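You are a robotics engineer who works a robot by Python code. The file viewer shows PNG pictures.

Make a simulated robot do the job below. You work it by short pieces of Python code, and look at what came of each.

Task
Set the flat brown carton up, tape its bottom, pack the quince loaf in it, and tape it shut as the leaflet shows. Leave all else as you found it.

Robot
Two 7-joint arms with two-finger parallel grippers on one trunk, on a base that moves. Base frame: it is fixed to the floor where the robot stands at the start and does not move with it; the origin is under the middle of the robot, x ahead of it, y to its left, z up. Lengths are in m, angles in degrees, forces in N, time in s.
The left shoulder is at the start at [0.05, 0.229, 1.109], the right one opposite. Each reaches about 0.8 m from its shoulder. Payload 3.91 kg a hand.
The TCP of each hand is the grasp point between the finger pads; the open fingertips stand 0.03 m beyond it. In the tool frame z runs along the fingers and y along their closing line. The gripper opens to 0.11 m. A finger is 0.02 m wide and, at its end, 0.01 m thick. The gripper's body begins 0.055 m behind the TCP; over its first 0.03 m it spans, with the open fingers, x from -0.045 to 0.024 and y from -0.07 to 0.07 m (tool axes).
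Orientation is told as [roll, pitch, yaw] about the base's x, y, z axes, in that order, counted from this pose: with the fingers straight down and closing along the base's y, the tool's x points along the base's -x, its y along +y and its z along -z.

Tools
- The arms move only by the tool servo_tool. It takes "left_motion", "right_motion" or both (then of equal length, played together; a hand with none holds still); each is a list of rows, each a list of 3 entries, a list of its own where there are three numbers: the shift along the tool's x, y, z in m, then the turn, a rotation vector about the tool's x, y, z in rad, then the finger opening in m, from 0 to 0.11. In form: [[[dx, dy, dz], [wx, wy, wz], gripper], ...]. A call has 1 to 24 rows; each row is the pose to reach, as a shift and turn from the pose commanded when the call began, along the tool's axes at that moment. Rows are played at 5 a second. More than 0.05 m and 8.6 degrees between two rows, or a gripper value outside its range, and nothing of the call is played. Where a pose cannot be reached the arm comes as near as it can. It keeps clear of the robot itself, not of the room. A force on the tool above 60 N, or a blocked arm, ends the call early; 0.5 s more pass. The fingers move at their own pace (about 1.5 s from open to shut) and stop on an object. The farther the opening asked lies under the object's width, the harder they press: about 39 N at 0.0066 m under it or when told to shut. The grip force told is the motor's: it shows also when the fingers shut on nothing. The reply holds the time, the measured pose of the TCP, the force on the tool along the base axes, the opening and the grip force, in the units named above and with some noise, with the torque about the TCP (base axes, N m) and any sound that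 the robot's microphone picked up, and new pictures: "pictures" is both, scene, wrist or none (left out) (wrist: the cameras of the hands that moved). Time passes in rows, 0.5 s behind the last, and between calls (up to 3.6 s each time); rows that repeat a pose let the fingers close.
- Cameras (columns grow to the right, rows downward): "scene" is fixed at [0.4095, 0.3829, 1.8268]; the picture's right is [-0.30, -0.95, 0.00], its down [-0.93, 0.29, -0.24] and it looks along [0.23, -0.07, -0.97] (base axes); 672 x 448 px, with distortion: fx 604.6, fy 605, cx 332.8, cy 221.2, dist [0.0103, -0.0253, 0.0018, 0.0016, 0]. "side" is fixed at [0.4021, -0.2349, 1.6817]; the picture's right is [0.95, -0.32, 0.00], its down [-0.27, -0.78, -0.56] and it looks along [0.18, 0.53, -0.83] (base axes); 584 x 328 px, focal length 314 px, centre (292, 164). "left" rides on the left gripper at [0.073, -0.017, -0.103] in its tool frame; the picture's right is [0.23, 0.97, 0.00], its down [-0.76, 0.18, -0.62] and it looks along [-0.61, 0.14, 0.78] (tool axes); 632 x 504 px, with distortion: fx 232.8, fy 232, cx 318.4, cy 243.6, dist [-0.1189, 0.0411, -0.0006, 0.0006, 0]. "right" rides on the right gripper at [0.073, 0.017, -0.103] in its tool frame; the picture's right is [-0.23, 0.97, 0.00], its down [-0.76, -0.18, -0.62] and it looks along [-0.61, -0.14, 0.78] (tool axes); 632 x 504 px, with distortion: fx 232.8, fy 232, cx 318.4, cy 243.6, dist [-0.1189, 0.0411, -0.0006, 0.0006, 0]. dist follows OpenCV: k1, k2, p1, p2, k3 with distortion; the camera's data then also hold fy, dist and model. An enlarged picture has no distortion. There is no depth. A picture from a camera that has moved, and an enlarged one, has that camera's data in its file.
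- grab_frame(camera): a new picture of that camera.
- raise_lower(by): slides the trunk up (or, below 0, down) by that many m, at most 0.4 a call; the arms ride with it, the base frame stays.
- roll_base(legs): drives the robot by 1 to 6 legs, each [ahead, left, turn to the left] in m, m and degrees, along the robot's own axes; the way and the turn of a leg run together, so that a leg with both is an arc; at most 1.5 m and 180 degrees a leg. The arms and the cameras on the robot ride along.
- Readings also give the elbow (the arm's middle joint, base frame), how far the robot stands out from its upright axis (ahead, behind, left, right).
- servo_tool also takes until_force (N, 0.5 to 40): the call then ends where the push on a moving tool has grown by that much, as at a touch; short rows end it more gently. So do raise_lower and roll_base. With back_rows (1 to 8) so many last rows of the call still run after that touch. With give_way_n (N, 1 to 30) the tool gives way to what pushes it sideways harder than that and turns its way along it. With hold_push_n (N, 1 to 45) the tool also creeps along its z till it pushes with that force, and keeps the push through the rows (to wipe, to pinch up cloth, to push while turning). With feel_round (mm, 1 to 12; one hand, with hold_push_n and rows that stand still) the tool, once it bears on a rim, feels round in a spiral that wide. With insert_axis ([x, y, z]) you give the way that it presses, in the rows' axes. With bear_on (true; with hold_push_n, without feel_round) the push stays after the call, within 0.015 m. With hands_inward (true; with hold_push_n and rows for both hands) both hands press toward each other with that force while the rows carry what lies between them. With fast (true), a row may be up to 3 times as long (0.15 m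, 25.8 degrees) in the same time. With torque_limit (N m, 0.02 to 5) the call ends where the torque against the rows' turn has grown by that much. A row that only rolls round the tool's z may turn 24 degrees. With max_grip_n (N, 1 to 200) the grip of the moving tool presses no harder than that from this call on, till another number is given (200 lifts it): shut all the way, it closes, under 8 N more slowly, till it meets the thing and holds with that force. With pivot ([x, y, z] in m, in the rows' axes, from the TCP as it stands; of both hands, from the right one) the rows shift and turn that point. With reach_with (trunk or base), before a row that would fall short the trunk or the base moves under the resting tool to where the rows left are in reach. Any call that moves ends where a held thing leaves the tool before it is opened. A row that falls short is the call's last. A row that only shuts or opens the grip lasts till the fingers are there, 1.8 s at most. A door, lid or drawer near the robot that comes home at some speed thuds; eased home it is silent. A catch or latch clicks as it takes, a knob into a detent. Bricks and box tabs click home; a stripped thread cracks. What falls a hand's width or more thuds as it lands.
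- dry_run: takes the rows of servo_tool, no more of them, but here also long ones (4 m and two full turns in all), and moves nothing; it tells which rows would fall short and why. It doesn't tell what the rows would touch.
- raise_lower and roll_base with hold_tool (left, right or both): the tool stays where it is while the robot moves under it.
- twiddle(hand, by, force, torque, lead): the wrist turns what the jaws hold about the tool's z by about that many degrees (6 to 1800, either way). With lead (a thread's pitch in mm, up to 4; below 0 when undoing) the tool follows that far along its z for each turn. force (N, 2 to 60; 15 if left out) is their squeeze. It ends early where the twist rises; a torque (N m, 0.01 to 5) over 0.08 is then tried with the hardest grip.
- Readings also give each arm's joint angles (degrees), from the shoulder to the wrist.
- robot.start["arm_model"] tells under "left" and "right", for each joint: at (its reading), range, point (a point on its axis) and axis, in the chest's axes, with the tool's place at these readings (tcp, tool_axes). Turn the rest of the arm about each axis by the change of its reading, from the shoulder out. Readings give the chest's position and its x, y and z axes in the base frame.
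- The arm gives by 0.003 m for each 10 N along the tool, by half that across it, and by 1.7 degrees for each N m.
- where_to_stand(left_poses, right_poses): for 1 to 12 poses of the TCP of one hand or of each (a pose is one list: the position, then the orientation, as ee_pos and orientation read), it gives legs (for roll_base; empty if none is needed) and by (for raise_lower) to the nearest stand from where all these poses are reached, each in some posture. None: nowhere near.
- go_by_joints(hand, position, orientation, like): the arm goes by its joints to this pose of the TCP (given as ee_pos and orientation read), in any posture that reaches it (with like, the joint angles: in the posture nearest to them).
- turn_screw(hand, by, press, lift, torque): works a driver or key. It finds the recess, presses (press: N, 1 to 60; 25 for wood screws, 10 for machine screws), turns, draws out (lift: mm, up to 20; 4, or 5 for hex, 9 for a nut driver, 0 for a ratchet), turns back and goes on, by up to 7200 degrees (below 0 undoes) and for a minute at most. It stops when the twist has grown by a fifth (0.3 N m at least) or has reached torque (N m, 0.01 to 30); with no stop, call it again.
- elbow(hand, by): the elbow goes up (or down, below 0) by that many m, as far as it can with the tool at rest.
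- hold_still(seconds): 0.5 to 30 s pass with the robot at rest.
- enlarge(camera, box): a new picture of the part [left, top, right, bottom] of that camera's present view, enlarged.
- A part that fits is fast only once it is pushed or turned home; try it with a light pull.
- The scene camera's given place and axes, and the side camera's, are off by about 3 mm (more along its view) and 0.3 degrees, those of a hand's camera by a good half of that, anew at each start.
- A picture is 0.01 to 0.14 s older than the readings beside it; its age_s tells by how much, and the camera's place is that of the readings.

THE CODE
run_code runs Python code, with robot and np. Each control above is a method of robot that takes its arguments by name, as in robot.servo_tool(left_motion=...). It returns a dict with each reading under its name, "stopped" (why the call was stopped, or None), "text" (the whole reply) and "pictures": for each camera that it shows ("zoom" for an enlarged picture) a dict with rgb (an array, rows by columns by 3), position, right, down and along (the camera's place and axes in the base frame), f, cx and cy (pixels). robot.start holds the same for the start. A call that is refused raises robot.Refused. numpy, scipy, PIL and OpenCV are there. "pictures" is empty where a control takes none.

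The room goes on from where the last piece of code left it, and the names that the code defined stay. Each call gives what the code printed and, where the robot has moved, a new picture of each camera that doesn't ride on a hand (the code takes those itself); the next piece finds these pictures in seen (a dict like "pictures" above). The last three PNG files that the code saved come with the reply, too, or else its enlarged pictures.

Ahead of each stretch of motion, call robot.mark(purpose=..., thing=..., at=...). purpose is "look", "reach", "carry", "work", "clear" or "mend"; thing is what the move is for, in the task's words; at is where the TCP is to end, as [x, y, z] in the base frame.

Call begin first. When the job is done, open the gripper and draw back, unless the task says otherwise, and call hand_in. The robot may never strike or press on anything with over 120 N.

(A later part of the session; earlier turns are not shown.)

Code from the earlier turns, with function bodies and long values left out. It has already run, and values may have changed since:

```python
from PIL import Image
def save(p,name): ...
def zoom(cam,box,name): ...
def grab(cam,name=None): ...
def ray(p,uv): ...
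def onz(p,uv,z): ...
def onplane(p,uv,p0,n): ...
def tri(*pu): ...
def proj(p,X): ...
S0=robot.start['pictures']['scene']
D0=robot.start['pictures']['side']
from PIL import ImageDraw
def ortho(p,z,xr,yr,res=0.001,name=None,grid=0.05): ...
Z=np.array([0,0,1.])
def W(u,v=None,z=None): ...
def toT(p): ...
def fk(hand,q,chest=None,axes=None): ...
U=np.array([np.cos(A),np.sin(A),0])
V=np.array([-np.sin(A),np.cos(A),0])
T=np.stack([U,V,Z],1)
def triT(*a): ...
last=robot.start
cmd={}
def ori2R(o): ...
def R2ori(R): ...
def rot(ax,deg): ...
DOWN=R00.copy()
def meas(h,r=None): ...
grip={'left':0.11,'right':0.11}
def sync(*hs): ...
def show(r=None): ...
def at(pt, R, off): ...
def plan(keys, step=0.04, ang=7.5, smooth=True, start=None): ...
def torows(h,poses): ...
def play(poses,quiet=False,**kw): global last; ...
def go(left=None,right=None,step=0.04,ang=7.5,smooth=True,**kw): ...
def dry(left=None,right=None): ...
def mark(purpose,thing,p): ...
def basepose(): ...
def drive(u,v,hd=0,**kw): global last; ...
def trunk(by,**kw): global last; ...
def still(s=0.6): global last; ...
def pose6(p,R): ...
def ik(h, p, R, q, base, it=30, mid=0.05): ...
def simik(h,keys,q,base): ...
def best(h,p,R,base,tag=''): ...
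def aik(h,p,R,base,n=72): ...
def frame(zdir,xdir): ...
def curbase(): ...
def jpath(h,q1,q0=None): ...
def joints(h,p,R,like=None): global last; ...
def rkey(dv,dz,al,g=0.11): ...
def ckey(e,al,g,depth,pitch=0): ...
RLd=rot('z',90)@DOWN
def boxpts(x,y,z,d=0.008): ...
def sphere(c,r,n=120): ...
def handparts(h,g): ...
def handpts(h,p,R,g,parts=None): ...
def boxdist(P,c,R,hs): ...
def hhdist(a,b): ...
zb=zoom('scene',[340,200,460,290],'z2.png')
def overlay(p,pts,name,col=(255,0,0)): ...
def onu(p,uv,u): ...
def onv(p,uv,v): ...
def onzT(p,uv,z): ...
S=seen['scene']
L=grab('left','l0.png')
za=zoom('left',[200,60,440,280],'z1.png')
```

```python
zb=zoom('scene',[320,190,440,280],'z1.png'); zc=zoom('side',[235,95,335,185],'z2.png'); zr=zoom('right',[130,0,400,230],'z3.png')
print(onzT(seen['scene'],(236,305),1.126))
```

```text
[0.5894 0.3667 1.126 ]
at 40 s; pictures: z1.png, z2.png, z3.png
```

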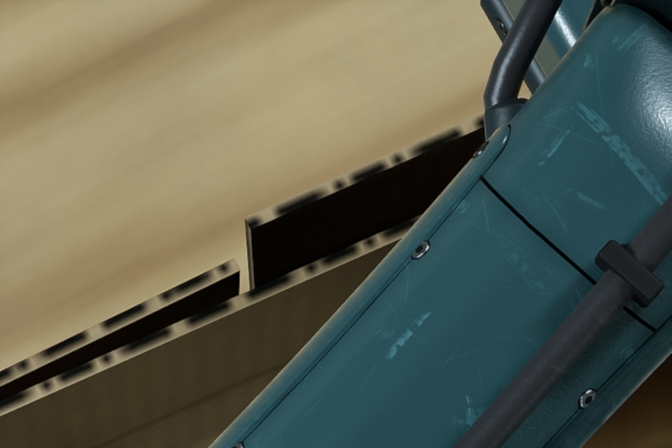

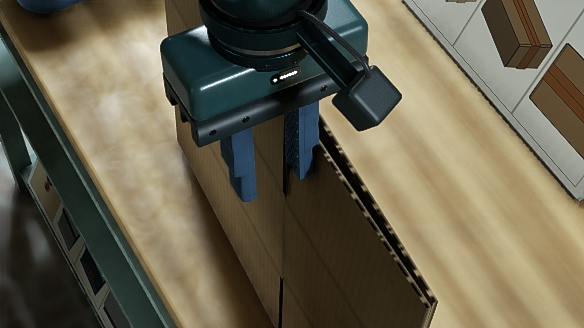

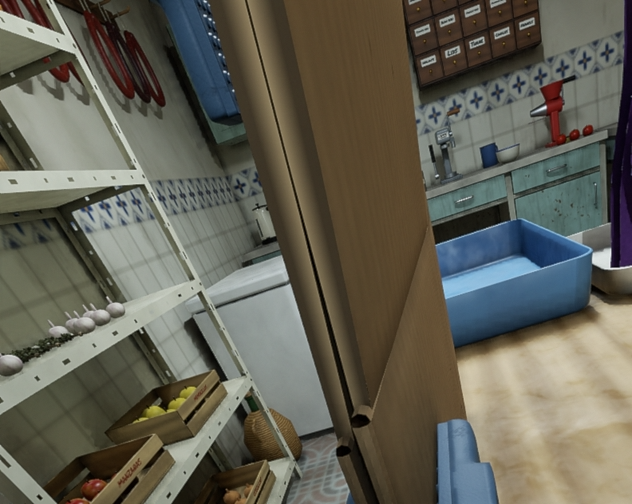

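```python
print(onzT(zb,(245,300),1.125),onzT(zb,(400,240),1.125),onzT(zb,(0,415),1.125),onzT(zb,(252,228),1.125))
go(left=[((0.570,0.109,1.122),RLd,0.03)],step=0.006)
za=zoom('left',[200,60,440,280],'z1.png'); zb=zoom('scene',[320,190,440,280],'z3.png'); zc=zoom('side',[235,95,335,185],'z2.png')
```

```text
[0.5776 0.2077 1.125 ] [0.573  0.1681 1.125 ] [0.5806 0.2718 1.125 ] [0.5922 0.1978 1.125 ]
  dev left [-0.0031  0.0005 -0.0004] 0.7
t 41.2 stopped: None
  left p [0.5669 0.1095 1.1216] ori [ 0.6 -0.3 89.8] F [-9.5  1.5  2.1] M [0.01 0.27 0.03] w 0.0287 g 0.0 q [94.5, 22.6, -86.4, 90.8, 94.6, -95.7, 158.8] elb [0.45 0.38 1.28]
  right p [0.5693 0.0046 0.9957] ori [ -80.8   86.3 -175.2] F [10.3 -1.1 -1.8] M [-0.16  1.01 -1.04] w 0.0096 g 39.1 q [25.6, 27.5, -36.1, 82.5, -54.5, 58.6, -86.1] elb [ 0.28 -0.31  1.01]
   left joints allow a turn about the tool's z of : [330.0, -10.0]
at 41 s; pictures: scene, side, z1.png, z3.png, z2.png
```

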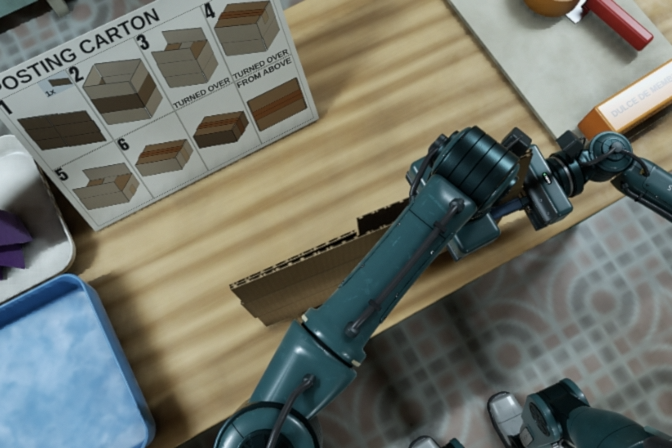

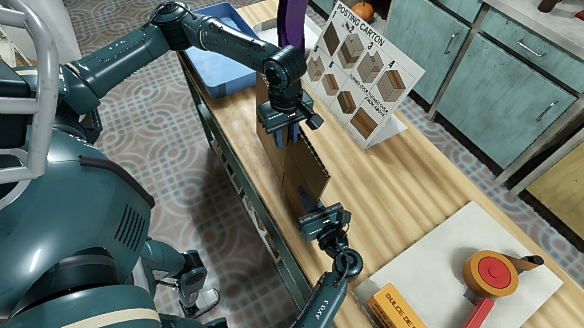

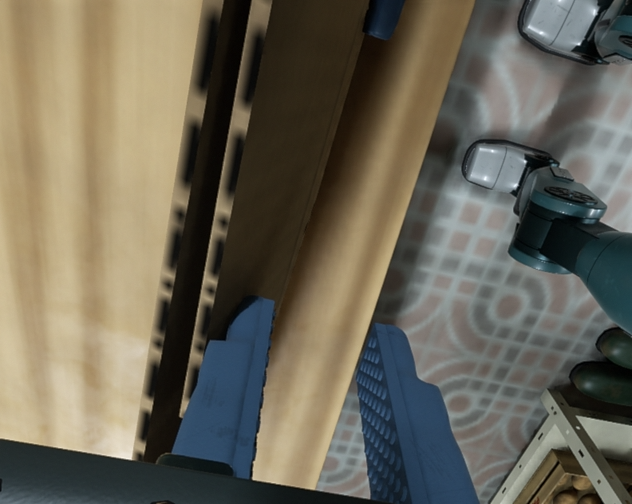

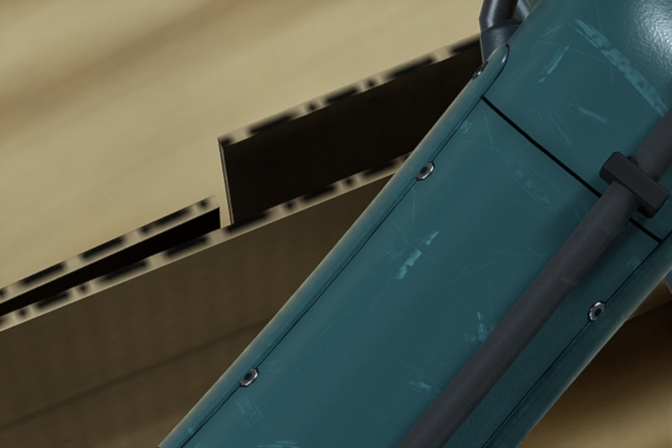

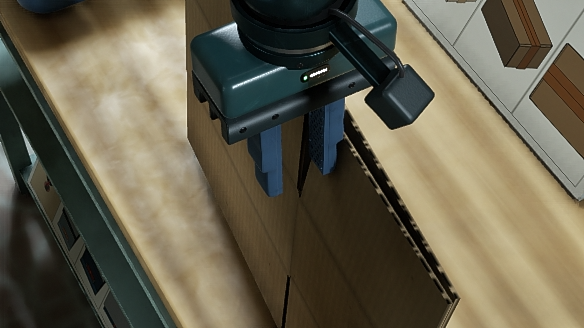

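```python
print(onzT(zb,(228,226),1.125),onzT(zb,(400,158),1.125),onzT(zb,(0,320),1.125),onzT(zb,(225,148),1.122))
go(left=[((0.584,0.111,1.122),RLd,0.03),((0.586,0.135,1.121),RLd,0.03)],step=0.005,until_force=14)
za=zoom('left',[200,60,440,280],'z1.png'); zb=zoom('scene',[320,170,440,260],'z3.png'); zc=zoom('side',[235,85,335,175],'z2.png')
```

```text
[0.5953 0.2027 1.125 ] [0.5906 0.1582 1.125 ] [0.6007 0.2613 1.125 ] [0.6131 0.1936 1.122 ]
  dev left [-0.0054 -0.0069  0.0015] 1.5
t 43.4 stopped: None
  left p [0.5806 0.1281 1.1225] ori [ 0.5  0.8 88.8] F [-10.8 -10.6   2.3] M [-0.26  0.24 -0.29] w 0.0286 g 0.0 q [93.8, 25.1, -85.7, 89.2, 94.1, -95.3, 153.6] elb [0.44 0.39 1.28]
  right p [0.5682 0.0105 0.9946] ori [ -64.1   85.7 -158.4] F [12.4 11.1 -0.6] M [-0.94  1.19 -1.03] w 0.0122 g 39.3 q [26.3, 27.6, -37.2, 83.2, -55.7, 57.6, -84.4] elb [ 0.28 -0.31  1.01]
   left joints allow a turn about the tool's z of : [320.0, -20.0]
at 43 s; pictures: scene, side, z1.png, z3.png, z2.png
```

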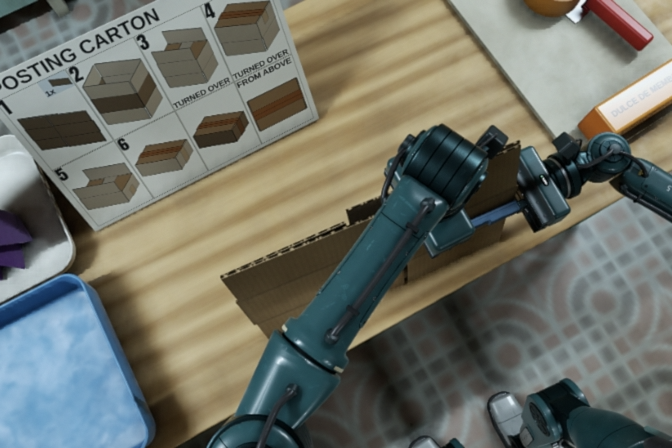

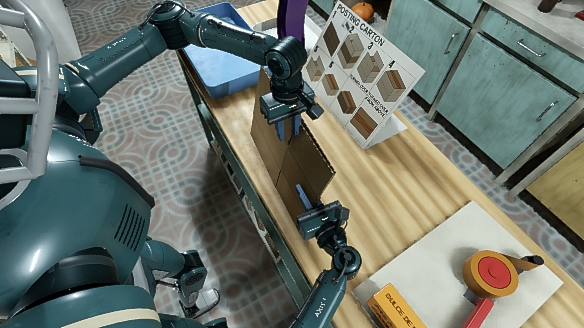

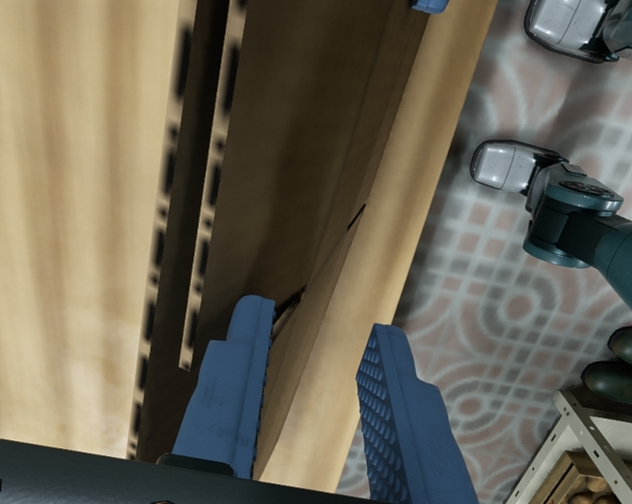

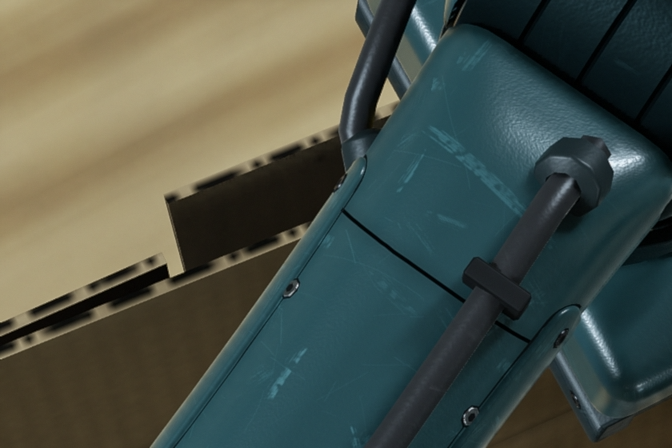

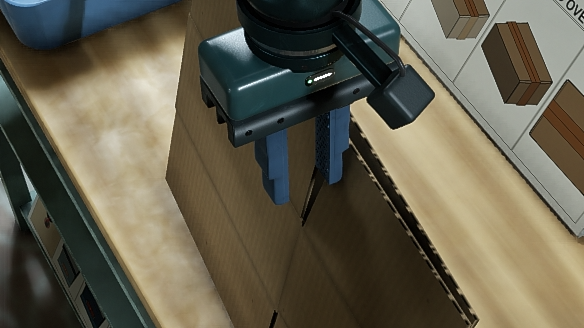

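```python
mark('mend','flat brown carton',(0.56,0.165,1.172))
go(left=[((0.565,0.117,1.13),RLd,0.03),((0.553,0.125,1.165),RLd,0.03),((0.556,0.166,1.172),RLd,0.03)],step=0.012)
za=zoom('left',[200,60,440,280],'z1.png'); zb=zoom('scene',[320,190,440,280],'z3.png'); zc=zoom('side',[235,95,335,185],'z2.png')
```

```text
dev left [0.0007 0.0019 0.0004] 0.4
t 46.1 stopped: None
  left p [0.5567 0.1679 1.1724] ori [-0.4  0.  90. ] F [-0.1  0.3 -0.4] M [-0.02  0.01 -0.01] w 0.0298 g 0.0 q [99.0, 32.5, -82.7, 96.9, 98.9, -100.9, 156.0] elb [0.42 0.43 1.3 ]
  right p [0.5641 0.007  0.995 ] ori [ -68.4   88.3 -160.4] F [ 0.2  0.2 -0.6] M [-0.15 -0.    0.03] w 0.009 g 38.6 q [26.4, 27.2, -36.4, 82.1, -54.5, 61.0, -87.8] elb [ 0.29 -0.31  1.01]
   left joints allow a turn about the tool's z of : [320.0, -10.0]
at 46 s; pictures: scene, side, z1.png, z3.png, z2.png
```

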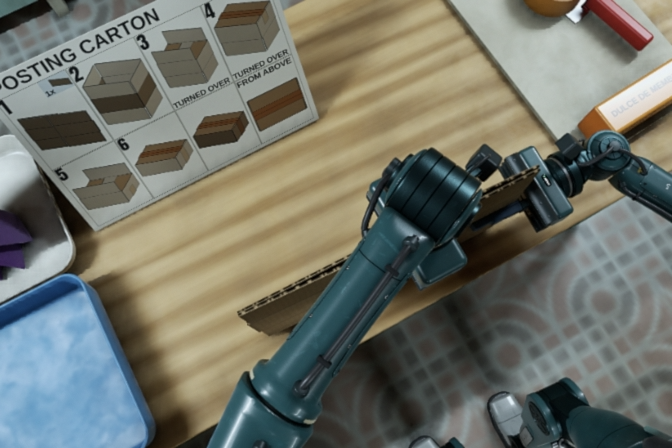

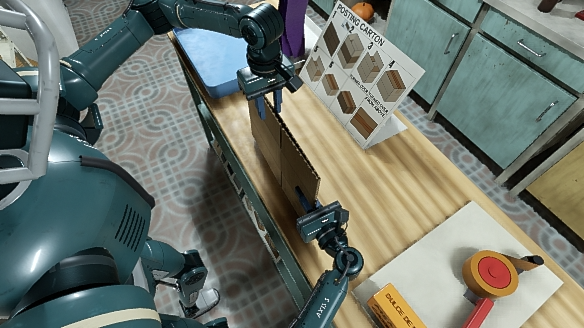

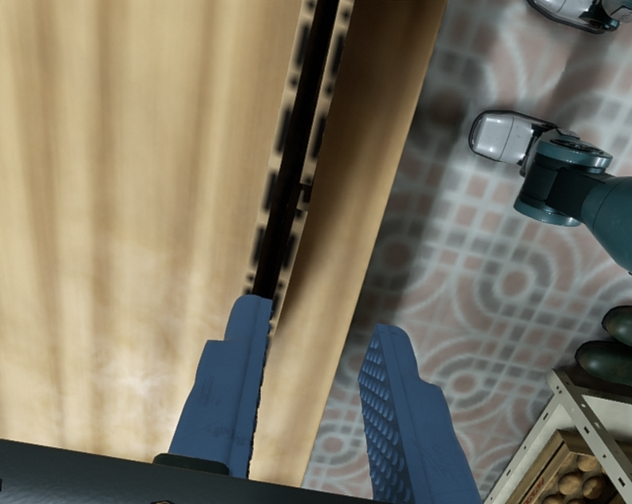

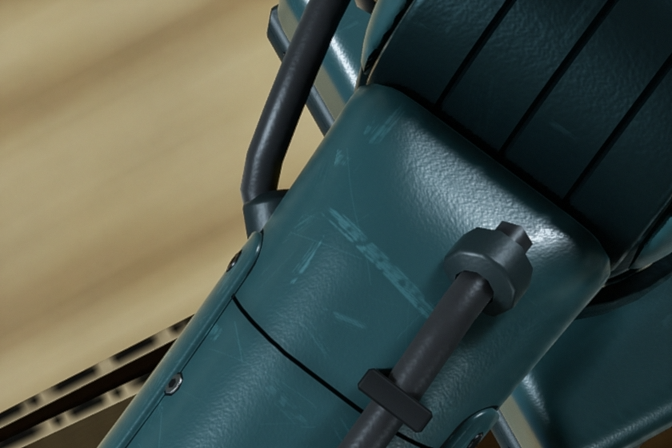

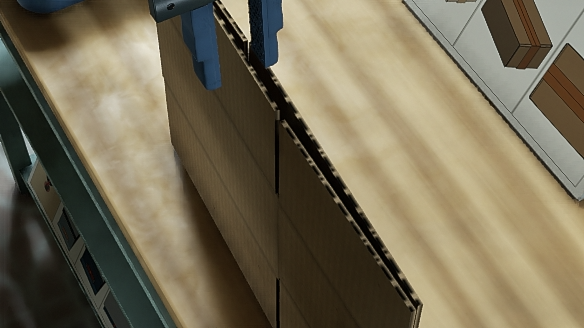

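```python
za=zoom('left',[265,100,365,180],'z1.png'); zc=zoom('side',[262,108,330,150],'z2.png'); zb=zoom('scene',[465,150,565,220],'z3.png')
```

```text
at 46 s; pictures: z1.png, z2.png, z3.png
```

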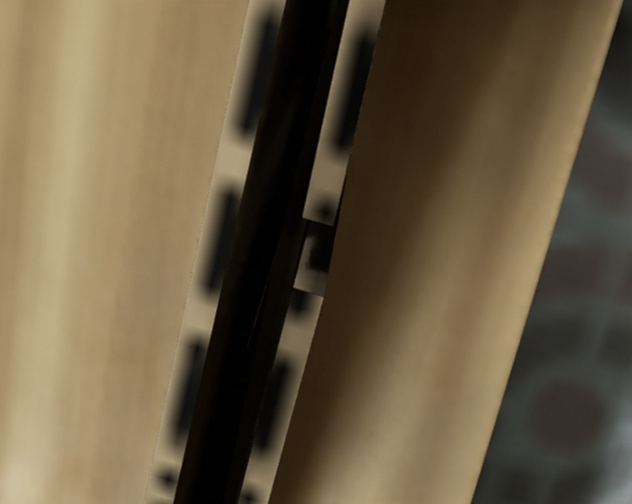

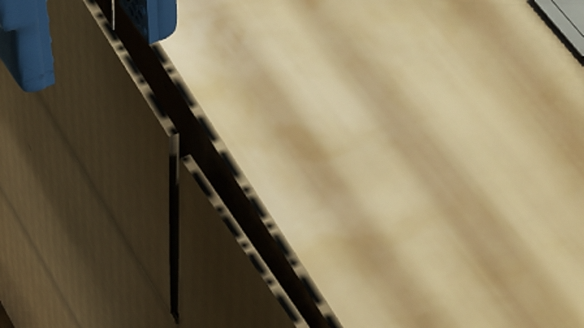

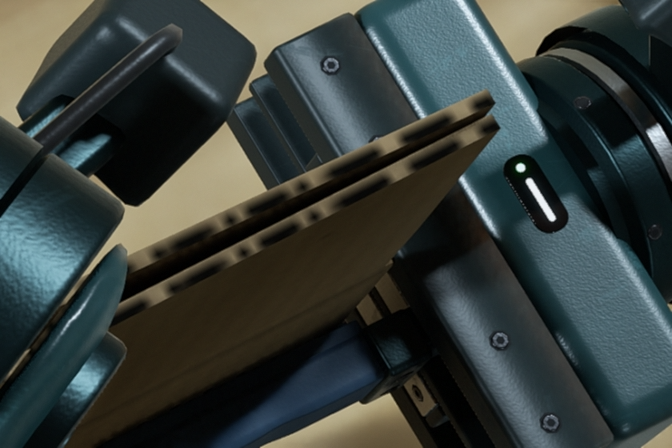

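```python
print('BS out',triT((za,(336,226)),(zc,(182,159))),'in',triT((za,(303,218)),(zc,(191,156))))
print('BL out',triT((za,(324,297)),(zc,(169,136))),'in',triT((za,(294,289)),(zc,(179,133))))
print('TL in',onzT(za,(268,80),1.125),onzT(za,(240,200),1.125),onzT(za,(175,500),1.125),'BS in',onzT(za,(331,80),1.121))
p,R=meas('left'); print(p+R@[0.01,-0.0149,0.03], onv(zc,(149,44),p[1]-0.01))
zz=zoom('left',[200,60,440,280],'z1.png'); print(triT((zz,(273,300)),(zc,(149,44))))
```

```text
BS out (array([0.5652, 0.1283, 1.1225]), [0.0014, 0.0014]) in (array([0.5687, 0.1287, 1.1214]), [0.0012, 0.0012])
BL out (array([0.5648, 0.1346, 1.1267]), [0.001, 0.001]) in (array([0.568 , 0.1346, 1.1262]), [0.0011, 0.0011])
TL in [0.5738 0.1172 1.125 ] [0.5744 0.1284 1.125 ] [0.5759 0.1618 1.125 ] BS in [0.5677 0.1164 1.121 ]
[0.5719 0.1579 1.1425] [0.5719 0.1579 1.1406]
(array([0.5698, 0.1553, 1.1447]), [0.0009, 0.0009])
at 46 s; pictures: z1.png
```

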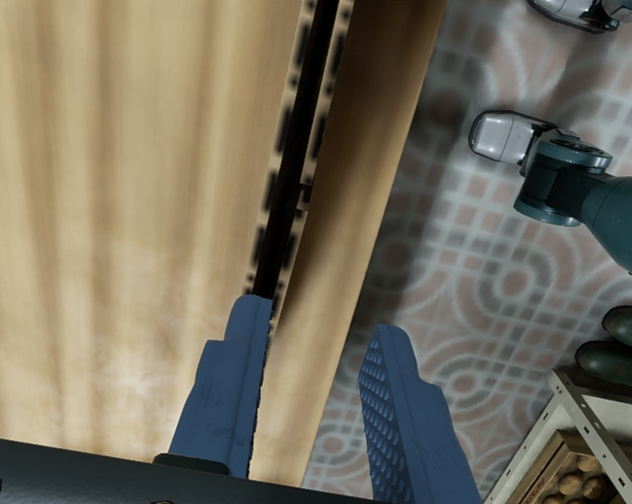

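```python
sync('left')
mark('reach','flat brown carton',(0.566,0.168,1.112))
go(left=[((0.549,0.112,1.160),RLd,0.03)],step=0.02,quiet=True)
go(left=[((0.549,0.111,1.146),RLd,0.03)],step=0.001,until_force=1.5)
za=zoom('left',[200,60,440,280],'z1.png'); zc=zoom('side',[255,100,335,160],'z2.png')
```

```text
dev left [-0.002  -0.0023  0.0001] 0.4
t 49.7 stopped: stopped in row 11 (left hand): the force on the tool changed by as much as was asked; the commanded pose now lies on the row's line, as far along as the tool got
  left p [0.5473 0.1106 1.1517] ori [ 0.1 -0.2 90. ] F [-0.9  0.3  0.7] M [0.01 0.04 0.  ] w 0.0298 g 0.0 q [97.4, 23.8, -84.5, 94.6, 97.5, -98.2, 162.0] elb [0.44 0.38 1.3 ]
  right p [0.563  0.0061 0.9952] ori [ -71.1   88.3 -162.9] F [ 0.2 -0.4 -1.4] M [-0.15  0.02 -0.03] w 0.009 g 39.6 q [26.2, 27.0, -36.4, 81.6, -54.4, 61.2, -88.4] elb [ 0.28 -0.31  1.02]
   left joints allow a turn about the tool's z of : [330.0, -10.0]
   stopped in row 11 (left hand) : the force on the tool changed by as much as was asked; the commanded pose now lies on the row's line, as far along as the tool got
at 50 s; pictures: scene, side, z1.png, z2.png
```

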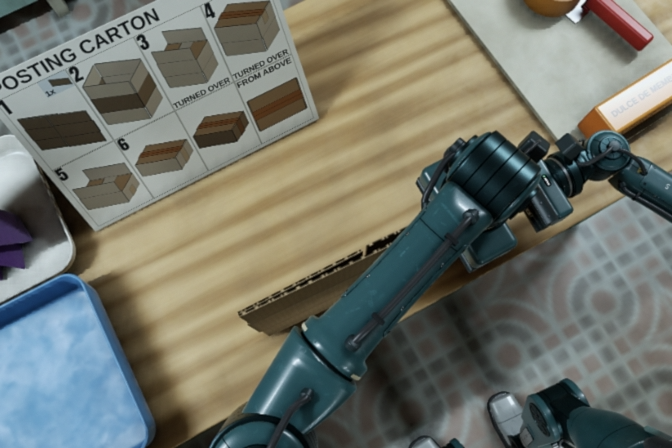

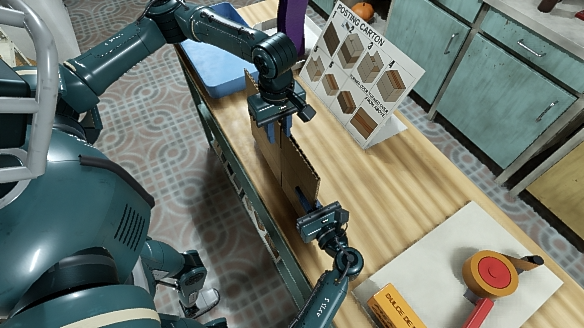

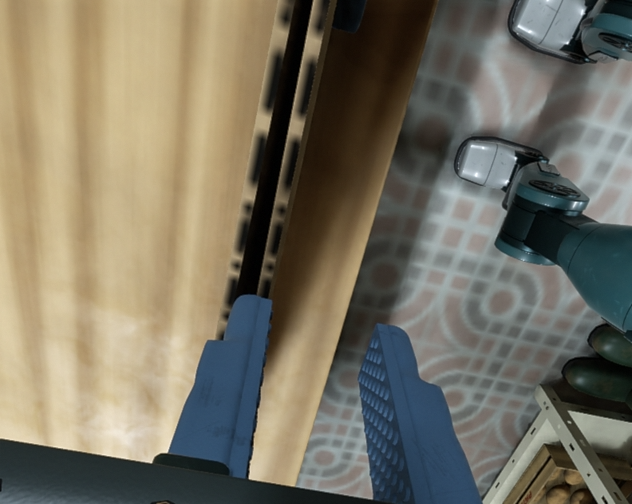

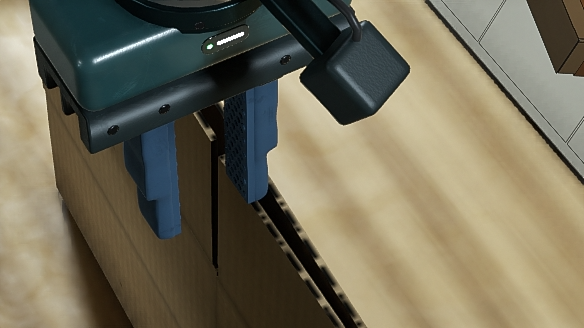

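```python
p,R=cmd['left']
go(left=[(p+[0.012,0,0.0003],R,0.03)],step=0.003)
za=zoom('left',[250,140,350,220],'z1.png'); zc=zoom('side',[265,115,315,155],'z2.png')
```

```text
t 51.0 stopped: None
  left p [0.5592 0.1097 1.1529] ori [ 0.4 -0.2 89.9] F [-3.  -0.8  0.2] M [ 0.02  0.11 -0.06] w 0.0298 g 0.1 q [97.2, 22.8, -84.5, 91.5, 97.2, -98.4, 159.7] elb [0.44 0.38 1.3 ]
  right p [0.5648 0.0066 0.9945] ori [ -76.6   87.6 -168.9] F [3.2 0.  0. ] M [-0.15  0.36 -0.22] w 0.009 g 39.0 q [26.1, 27.1, -36.4, 81.8, -54.4, 60.6, -87.6] elb [ 0.28 -0.31  1.01]
   left joints allow a turn about the tool's z of : [330.0, -10.0]
at 51 s; pictures: scene, side, z1.png, z2.png
```

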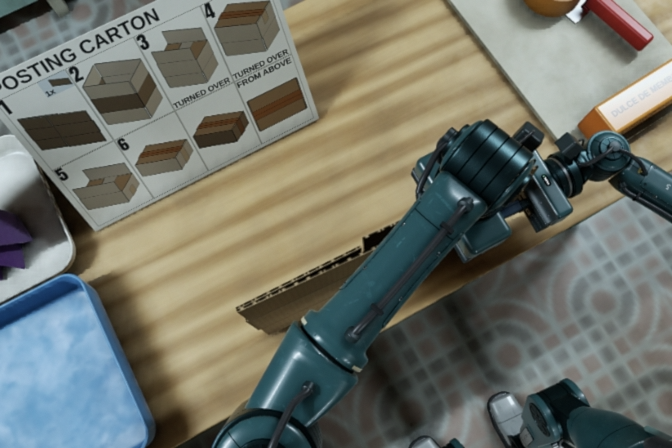

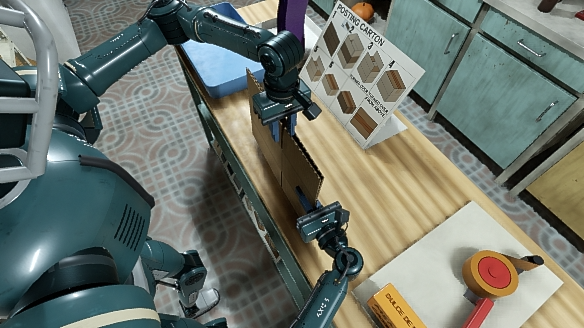

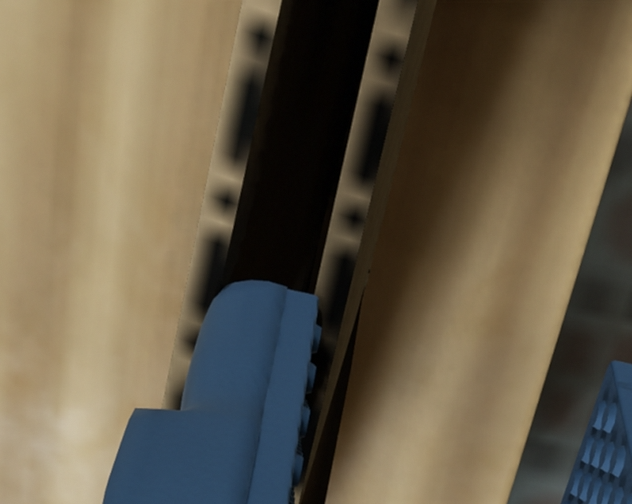

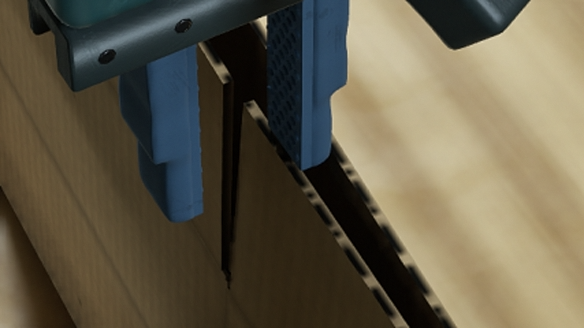

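```python
p,R=cmd['left']
go(left=[(p+[0.002,0.004,-0.001],R,0.03),(p+[0.003,0.034,-0.003],R,0.03),(p+[0.0,0.05,-0.014],R,0.028)],step=0.005,until_force=7)
za=zoom('left',[200,60,440,280],'z1.png'); zc=zoom('side',[245,95,315,155],'z2.png')
```

```text
dev left [ 0.001  -0.0025  0.0022] 0.2
t 53.8 stopped: None
  left p [0.5603 0.1582 1.1402] ori [ 0.1  0.  89.9] F [-2.3 -1.6  1.5] M [-0.06  0.   -0.02] w 0.0296 g 0.0 q [95.4, 31.1, -84.5, 96.6, 95.6, -97.8, 156.3] elb [0.42 0.42 1.28]
  right p [0.5627 0.0076 0.9944] ori [ -77.2   87.9 -169.4] F [ 2.3  1.9 -3. ] M [-0.06  0.25 -0.26] w 0.009 g 38.6 q [26.0, 27.0, -36.4, 81.8, -54.4, 60.7, -87.9] elb [ 0.28 -0.31  1.01]
   left joints allow a turn about the tool's z of : [320.0, -10.0]
at 54 s; pictures: scene, side, z1.png, z2.png
```

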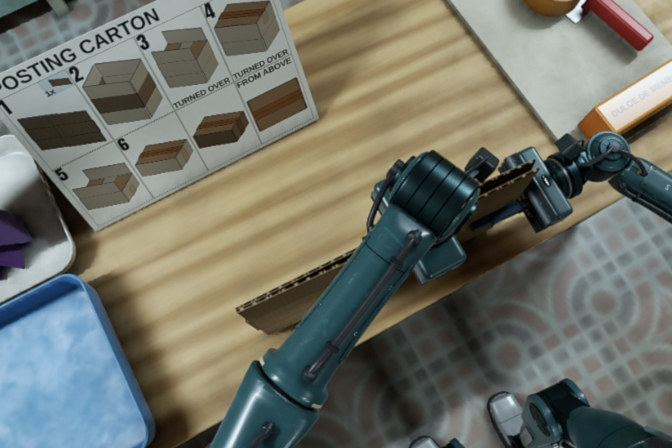

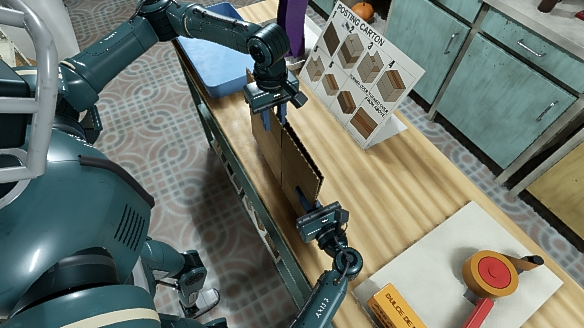

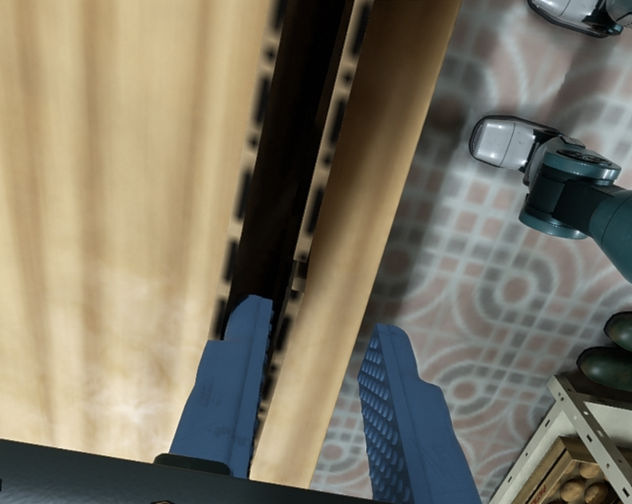

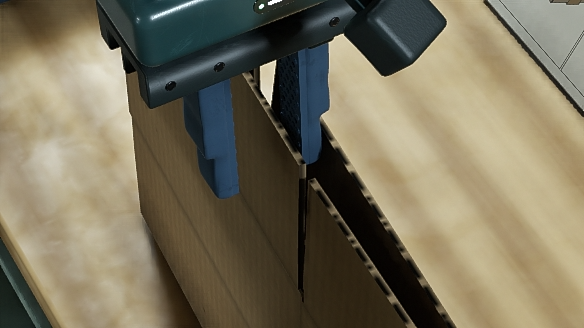

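```python
p,R=meas('left'); tipL=p+R@[0,-0.0148,0.03]; print(tipL)
def lk(tip,tilt,g): 
    R=rot('v',tilt)@RLd; return (at(tip,R,(0,-g/2,0.03)),R,g)
ks=[lk(tipL+[0.003,0.004,-0.002],-7,0.028),lk(tipL+[0.002,0.008,-0.010],-5,0.022),lk(tipL+[-0.004,0.010,-0.021],2,0.014)]
go(left=ks,step=0.004,until_force=9)
if not last['stopped']:
    k=lk(tipL+[-0.006,0.010,-0.021],3,0.003); go(left=[(k[0],k[1],0),(k[0],k[1],0)])
za=zoom('left',[200,60,440,280],'z1.png'); zc=zoom('side',[245,95,315,155],'z2.png')
```

```text
[0.575  0.1581 1.1102]
t 55.7 stopped: None
  left p [0.5666 0.1672 1.1199] ori [ 2.  0. 90.] F [-0.8  0.2  2.6] M [-0.03 -0.03  0.  ] w 0.0134 g 0.0 q [93.0, 31.8, -85.1, 94.8, 94.9, -97.2, 153.9] elb [0.42 0.43 1.28]
  right p [0.5646 0.0056 0.9943] ori [ -76.4   87.8 -168.8] F [ 2.5 -0.4 -1.5] M [-0.13  0.27 -0.29] w 0.009 g 39.0 q [26.0, 27.0, -36.3, 81.8, -54.4, 60.7, -88.0] elb [ 0.28 -0.31  1.01]
   left joints allow a turn about the tool's z of : [320.0, -20.0]
  dev left [ 0.0009 -0.0018 -0.0008] 0.8
t 56.3 stopped: None
  left p [0.57   0.1663 1.1184] ori [ 2.9  0.1 89.2] F [-1.7  0.9  1.2] M [-0.09 -0.04 -0.57] w 0.0026 g 38.8 q [92.9, 31.2, -85.0, 93.3, 95.5, -97.6, 152.1] elb [0.42 0.42 1.27]
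  right p [0.5647 0.0056 0.9943] ori [ -78.3   87.7 -169.7] F [ 1.9 -0.9 -2. ] M [-0.09  0.34  0.22] w 0.009 g 39.4 q [26.6, 26.9, -36.5, 81.0, -54.1, 61.9, -88.0] elb [ 0.29 -0.31  1.01]
   left joints allow a turn about the tool's z of : [320.0, -20.0]
at 56 s; pictures: scene, side, z1.png, z2.png
```

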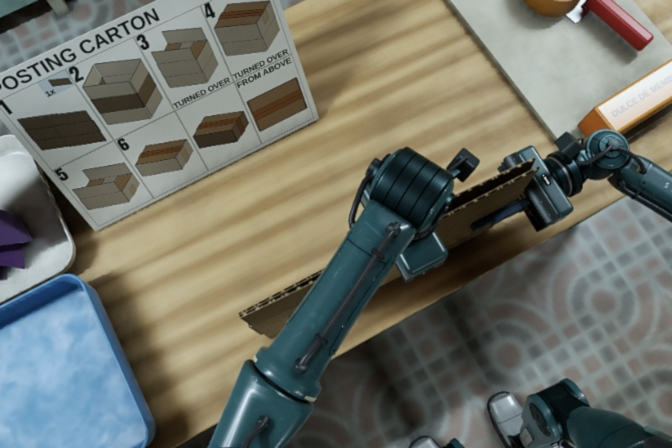

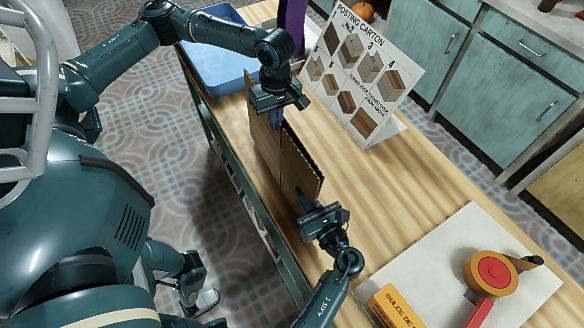

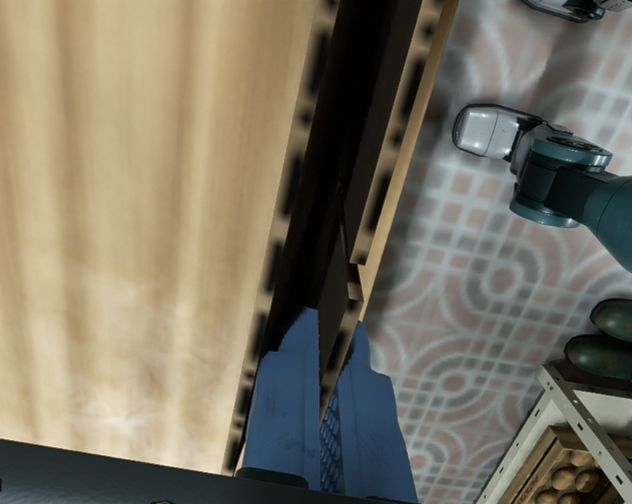

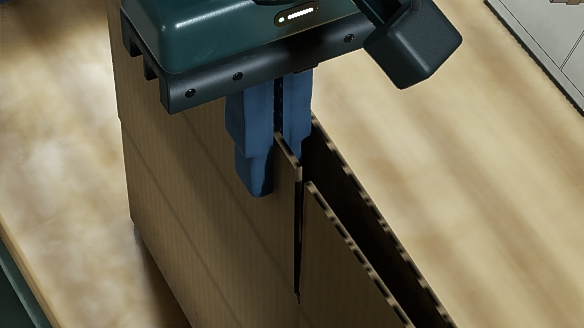

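```python
print('leaflet div',triT((S0,(300,75)),(D0,(386,116))), triT((S0,(318,120)),(D0,(364,150))))
print('leaflet 4',triT((S0,(210,10)),(D0,(388,60))))
Lc,Wc,FLAP=0.241,0.168,0.084
def e_(a): return np.array([np.cos(np.radians(a)),np.sin(np.radians(a)),0])
def carton(B,a1,th,top=(0,0,0,0),zh=1.036,low=True):
    # walls BL,TS,TL,BS ; top flap angles inward ; zh hinge height of long flaps
    B=np.array([B[0],B[1],0.]); e1=e_(a1); e2=e_(a1-180+th)
    c=[B,B+Lc*e1,B+Lc*e1+Wc*e2,B+Wc*e2]; out={}
    for i,nm in enumerate(('BL','TS','TL','BS')):
        a,b=c[i],c[(i+1)%4]; l=np.linalg.norm(b-a); d=(b-a)/l; nin=np.cross(d,Z); h=zh-(0.004 if i%2 else 0)
        zb=zh-(0.186 if low else 0.103)
        out[nm]=((a+b)/2+Z*(h+zb)/2,np.stack([d,np.cross(Z,d),Z],1),np.array([l/2,.0016,(h-zb)/2]))
        f=np.cos(np.radians(top[i]))*Z+np.sin(np.radians(top[i]))*nin
        out[nm+'f']=((a+b)/2+Z*h+f*FLAP/2,np.stack([d,np.cross(f,d),f],1),np.array([l/2-.003,.0016,FLAP/2]))
    return out
def near(H,Cn,lim=0.012):
    return {(k,n):round(d,4) for k,v in H.items() for n,b in Cn.items() for d in [float(boxdist(v,*b))] if d<lim}
def outline(Cn):
    return [np.array([c+R@(hs*[sx,0,sz]) for sx,sz in((1,1),(1,-1),(-1,-1),(-1,1),(1,1))]) for c,R,hs in Cn.values()]
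def openkey(B,a1,th,phi,r=0.045,g=0.11,zl=1.1135):
    B3=np.array([B[0],B[1],0]); e2=e_(a1-180+th)
    kl=(B3+0.036*e_(a1)+Z*zl,rot('z',a1)@DOWN,0)
    Rr=frame(e_(a1+th-phi),Z); nout=e_(a1-180+th-90)
    kr=(at(B3+(Wc-r)*e2+0.0016*nout+Z*0.99,Rr,(0,-g/2,0.03)),Rr,g)
    return kl,kr
OS=[((0.564,0.131),90,4,1,0.054,0.05),((0.558,0.14),76,16,5,0.052,0.09),((0.55,0.16),50,40,16,0.048,0.11),((0.537,0.185),25,65,28,0.045,0.11),((0.525,0.205),0,90,42,0.045,0.11)]
ko=[openkey(*o) for o in OS]
for o,(kl,kr) in zip(OS,ko):
    Cn=carton(*o[:3]); print(kl[0],kr[0],near(handpts('right',*kr),Cn),round(hhdist(handpts('left',*kl),handpts('right',*kr)),3))
dry(left=[k[0] for k in ko],right=[k[1] for k in ko])
```

```text
leaflet div (array([0.9045, 0.1321, 0.9729]), [0.016, 0.016]) (array([0.8619, 0.1249, 0.8456]), [0.0034, 0.0034])
leaflet 4 (array([0.97  , 0.2267, 1.0969]), [0.0013, 0.0013])
[0.564  0.167  1.1135] [ 0.5969 -0.0115  0.99  ] {('f-', 'TL'): 0.0012, ('f-', 'BS'): -0.0} 0.163
[0.5667 0.1749 1.1135] [ 0.6038 -0.0083  0.99  ] {('f-', 'TL'): 0.0049, ('f-', 'BS'): -0.0} 0.163
[0.5731 0.1876 1.1135] [ 0.593 -0.004  0.99 ] {('f-', 'BS'): 0.0} 0.159
[0.5696 0.2002 1.1135] [0.5699 0.0097 0.99  ] {('f-', 'BS'): 0.0} 0.151
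[0.561  0.205  1.1135] [0.5442 0.0229 0.99  ] {('f-', 'BS'): 0.0} 0.14
every row is in reach
at 56 s; pictures: scene, side
```

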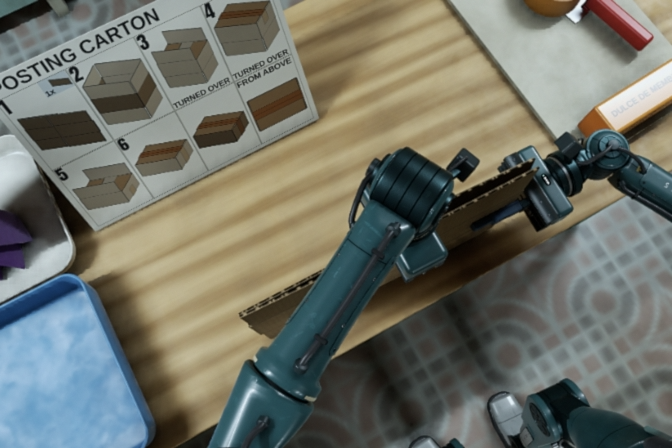

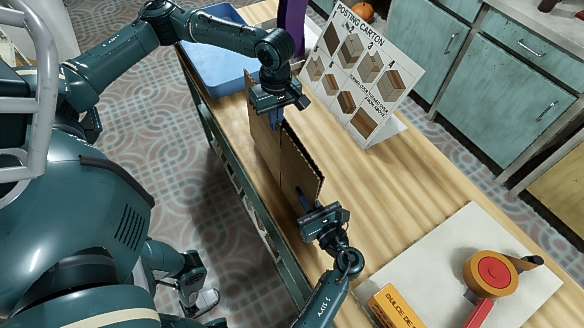

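```python
sync()
OS[0]=((0.562,0.131),86,5,1,0.054,0.06)
def opath(a,b,n):
    out={'left':[],'right':[]}
    for s in np.linspace(0,1,n+1)[1:]:
        o=[np.array(x)*(1-s)+np.array(y)*s for x,y in zip(a,b)]
        kl,kr=openkey(*o); out['left'].append(kl); out['right'].append(kr)
    return out
def cat(*ps): return {h:sum([list(p[h]) for p in ps],[]) for h in ps[0]}
kl,kr=openkey(*OS[0]); grip['right']=0.02
P_=cat(plan({'left':[kl],'right':[kr]},step=0.007),opath(OS[0],OS[1],5),opath(OS[1],OS[2],8))
mark('work','flat brown carton',P_['left'][-1][0])
play(P_)
L=grab('left','l.png'); R_=grab('right','r.png')
```

```text
dev left [-0.0008  0.0006  0.0024] 1.8
  dev right [-0.0025  0.0005  0.0021] 0.7
t 60.4 stopped: None
  left p [0.5724 0.1882 1.1159] ori [-0.5 -0.5 51.7] F [ 0.7 -1.3  4.7] M [ 0.12 -0.28  0.43] w 0.0025 g 38.9 q [92.0, 35.3, -84.5, 96.7, 91.9, -96.2, 113.5] elb [0.41 0.44 1.27]
  right p [ 0.5905 -0.0035  0.9921] ori [104.   89.3  -2.2] F [-1.7  1.  -0.7] M [-0.05 -0.01  0.01] w 0.108 g 0.8 q [21.3, 26.9, -32.8, 85.4, -56.9, 47.4, -89.9] elb [ 0.27 -0.31  1.  ]
   left joints allow a turn about the tool's z of : [280.0, -60.0]
   right joints allow a turn about the tool's z of : [330.0, -90.0]
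at 60 s; pictures: scene, side, l.png, r.png
```

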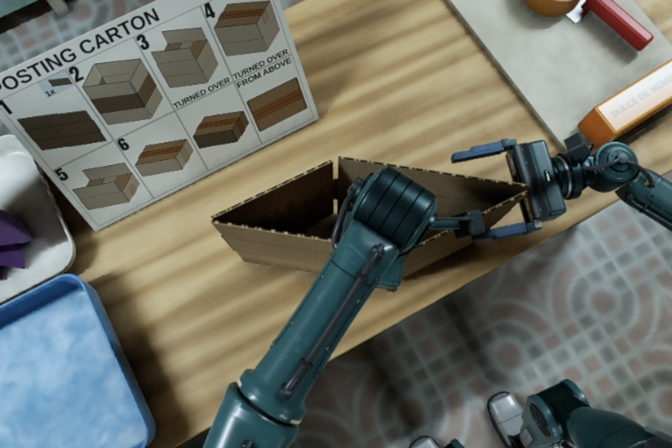

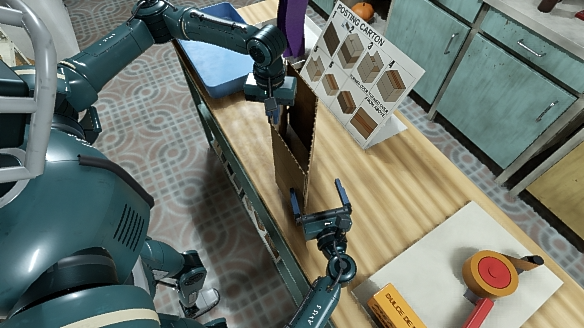

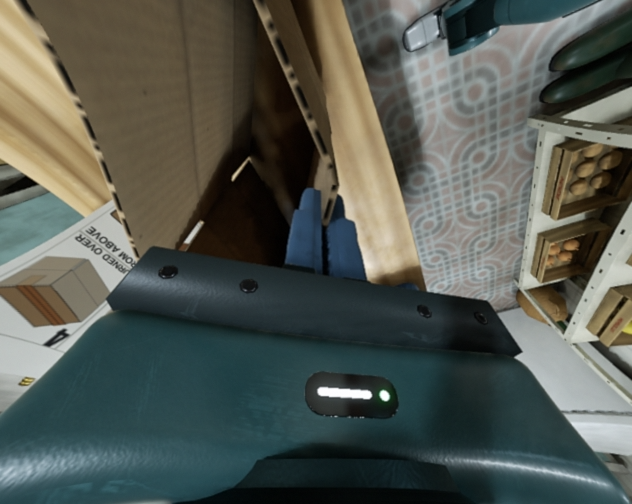

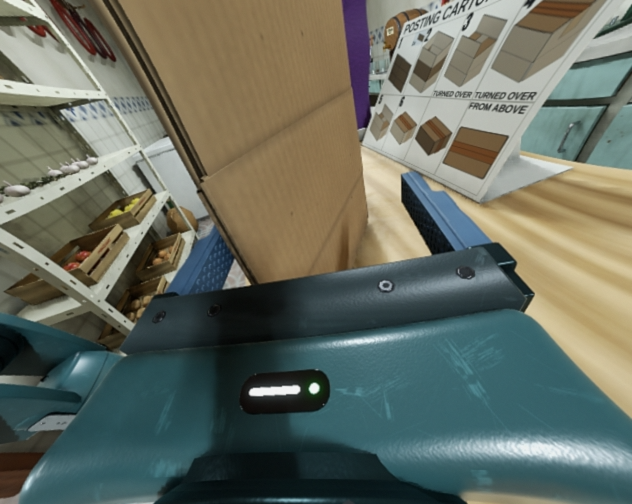

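```python
openkey.__defaults__=(0.045,0.11,1.117)
P_=cat(opath(OS[2],OS[3],6),opath(OS[3],OS[4],6))
mark('work','flat brown carton',P_['left'][-1][0])
play(P_)
L=grab('left','l.png')
```

```text
dev left [-0.0016  0.0009  0.0005] 1.1
  dev right [-0.0011  0.0014  0.0022] 0.7
t 63.6 stopped: None
  left p [0.5594 0.2059 1.1175] ori [ 0.3 -0.4  1. ] F [ 1.5 -0.7 -0.1] M [-0.02 -0.33  0.19] w 0.0027 g 39.1 q [92.6, 39.1, -84.8, 100.6, 92.9, -96.4, 62.9] elb [0.4  0.46 1.27]
  right p [0.5431 0.0243 0.9922] ori [107.4  89.4 -25. ] F [-1.4 -0.   0.4] M [0.01 0.02 0.08] w 0.1079 g 0.5 q [16.6, 37.0, -54.4, 109.3, -72.8, -6.8, -73.1] elb [ 0.23 -0.35  1.02]
   left joints allow a turn about the tool's z of : [230.0, -110.0]
   right joints allow a turn about the tool's z of : [360.0, -120.0]
at 64 s; pictures: scene, side, l.png
```

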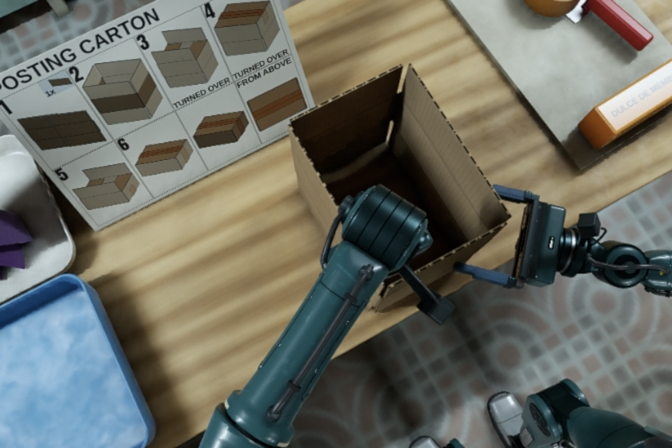

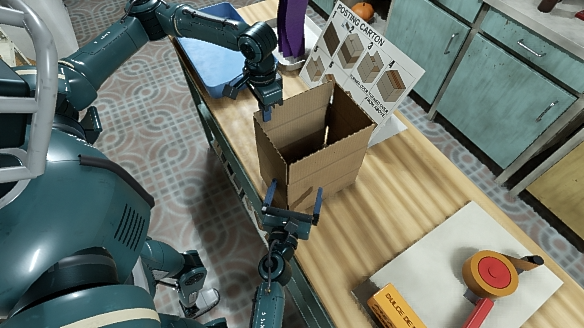

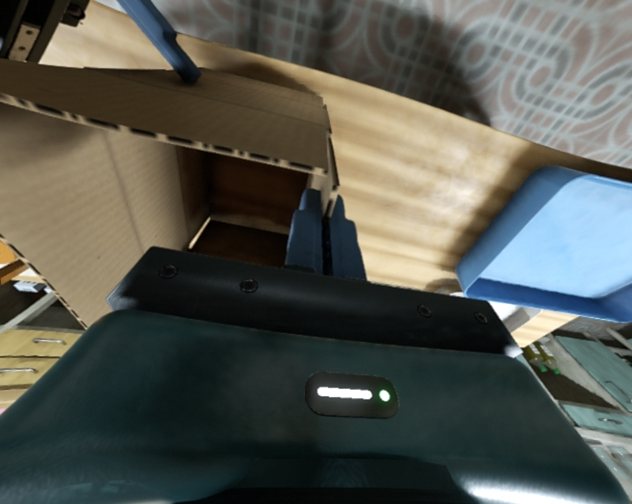

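```python
O5=((0.525,0.205),-16,122,60,0.045,0.11)
kl,kr=openkey(*O5); print(near(handpts('right',*kr),carton(*O5[:3])),hhdist(handpts('left',*kl),handpts('right',*kr)))
P_=cat(opath(OS[4],O5,7),opath(O5,O5,2),opath(O5,OS[4],6))
mark('work','flat brown carton',P_['left'][-1][0])
play(P_)
L=grab('left','l.png'); zb=zoom('scene',[270,40,570,340],'z1.png')
```

```text
{('f-', 'BS'): 0.0} 0.1258310540262962
  dev left [-0.0006  0.002   0.0012] 0.9
  dev right [ 0.0002  0.0014 -0.0003] 1.1
t 67.1 stopped: None
  left p [0.5604 0.207  1.1182] ori [ 0.1 -0.3  0.8] F [ 1.3 -0.5 -0.7] M [ 0.01 -0.09  0.03] w 0.0027 g 39.3 q [91.9, 39.3, -83.7, 100.7, 92.6, -97.2, 62.7] elb [0.4  0.46 1.27]
  right p [0.5444 0.0243 0.9897] ori [124.6  89.1  -8.1] F [-0.4 -0.4  0. ] M [0.03 0.04 0.04] w 0.1079 g 0.0 q [14.9, 35.8, -52.2, 108.8, -75.1, -5.4, -72.3] elb [ 0.23 -0.35  1.01]
   left joints allow a turn about the tool's z of : [230.0, -110.0]
   right joints allow a turn about the tool's z of : [360.0, -120.0]
at 67 s; pictures: scene, side, l.png, z1.png
```

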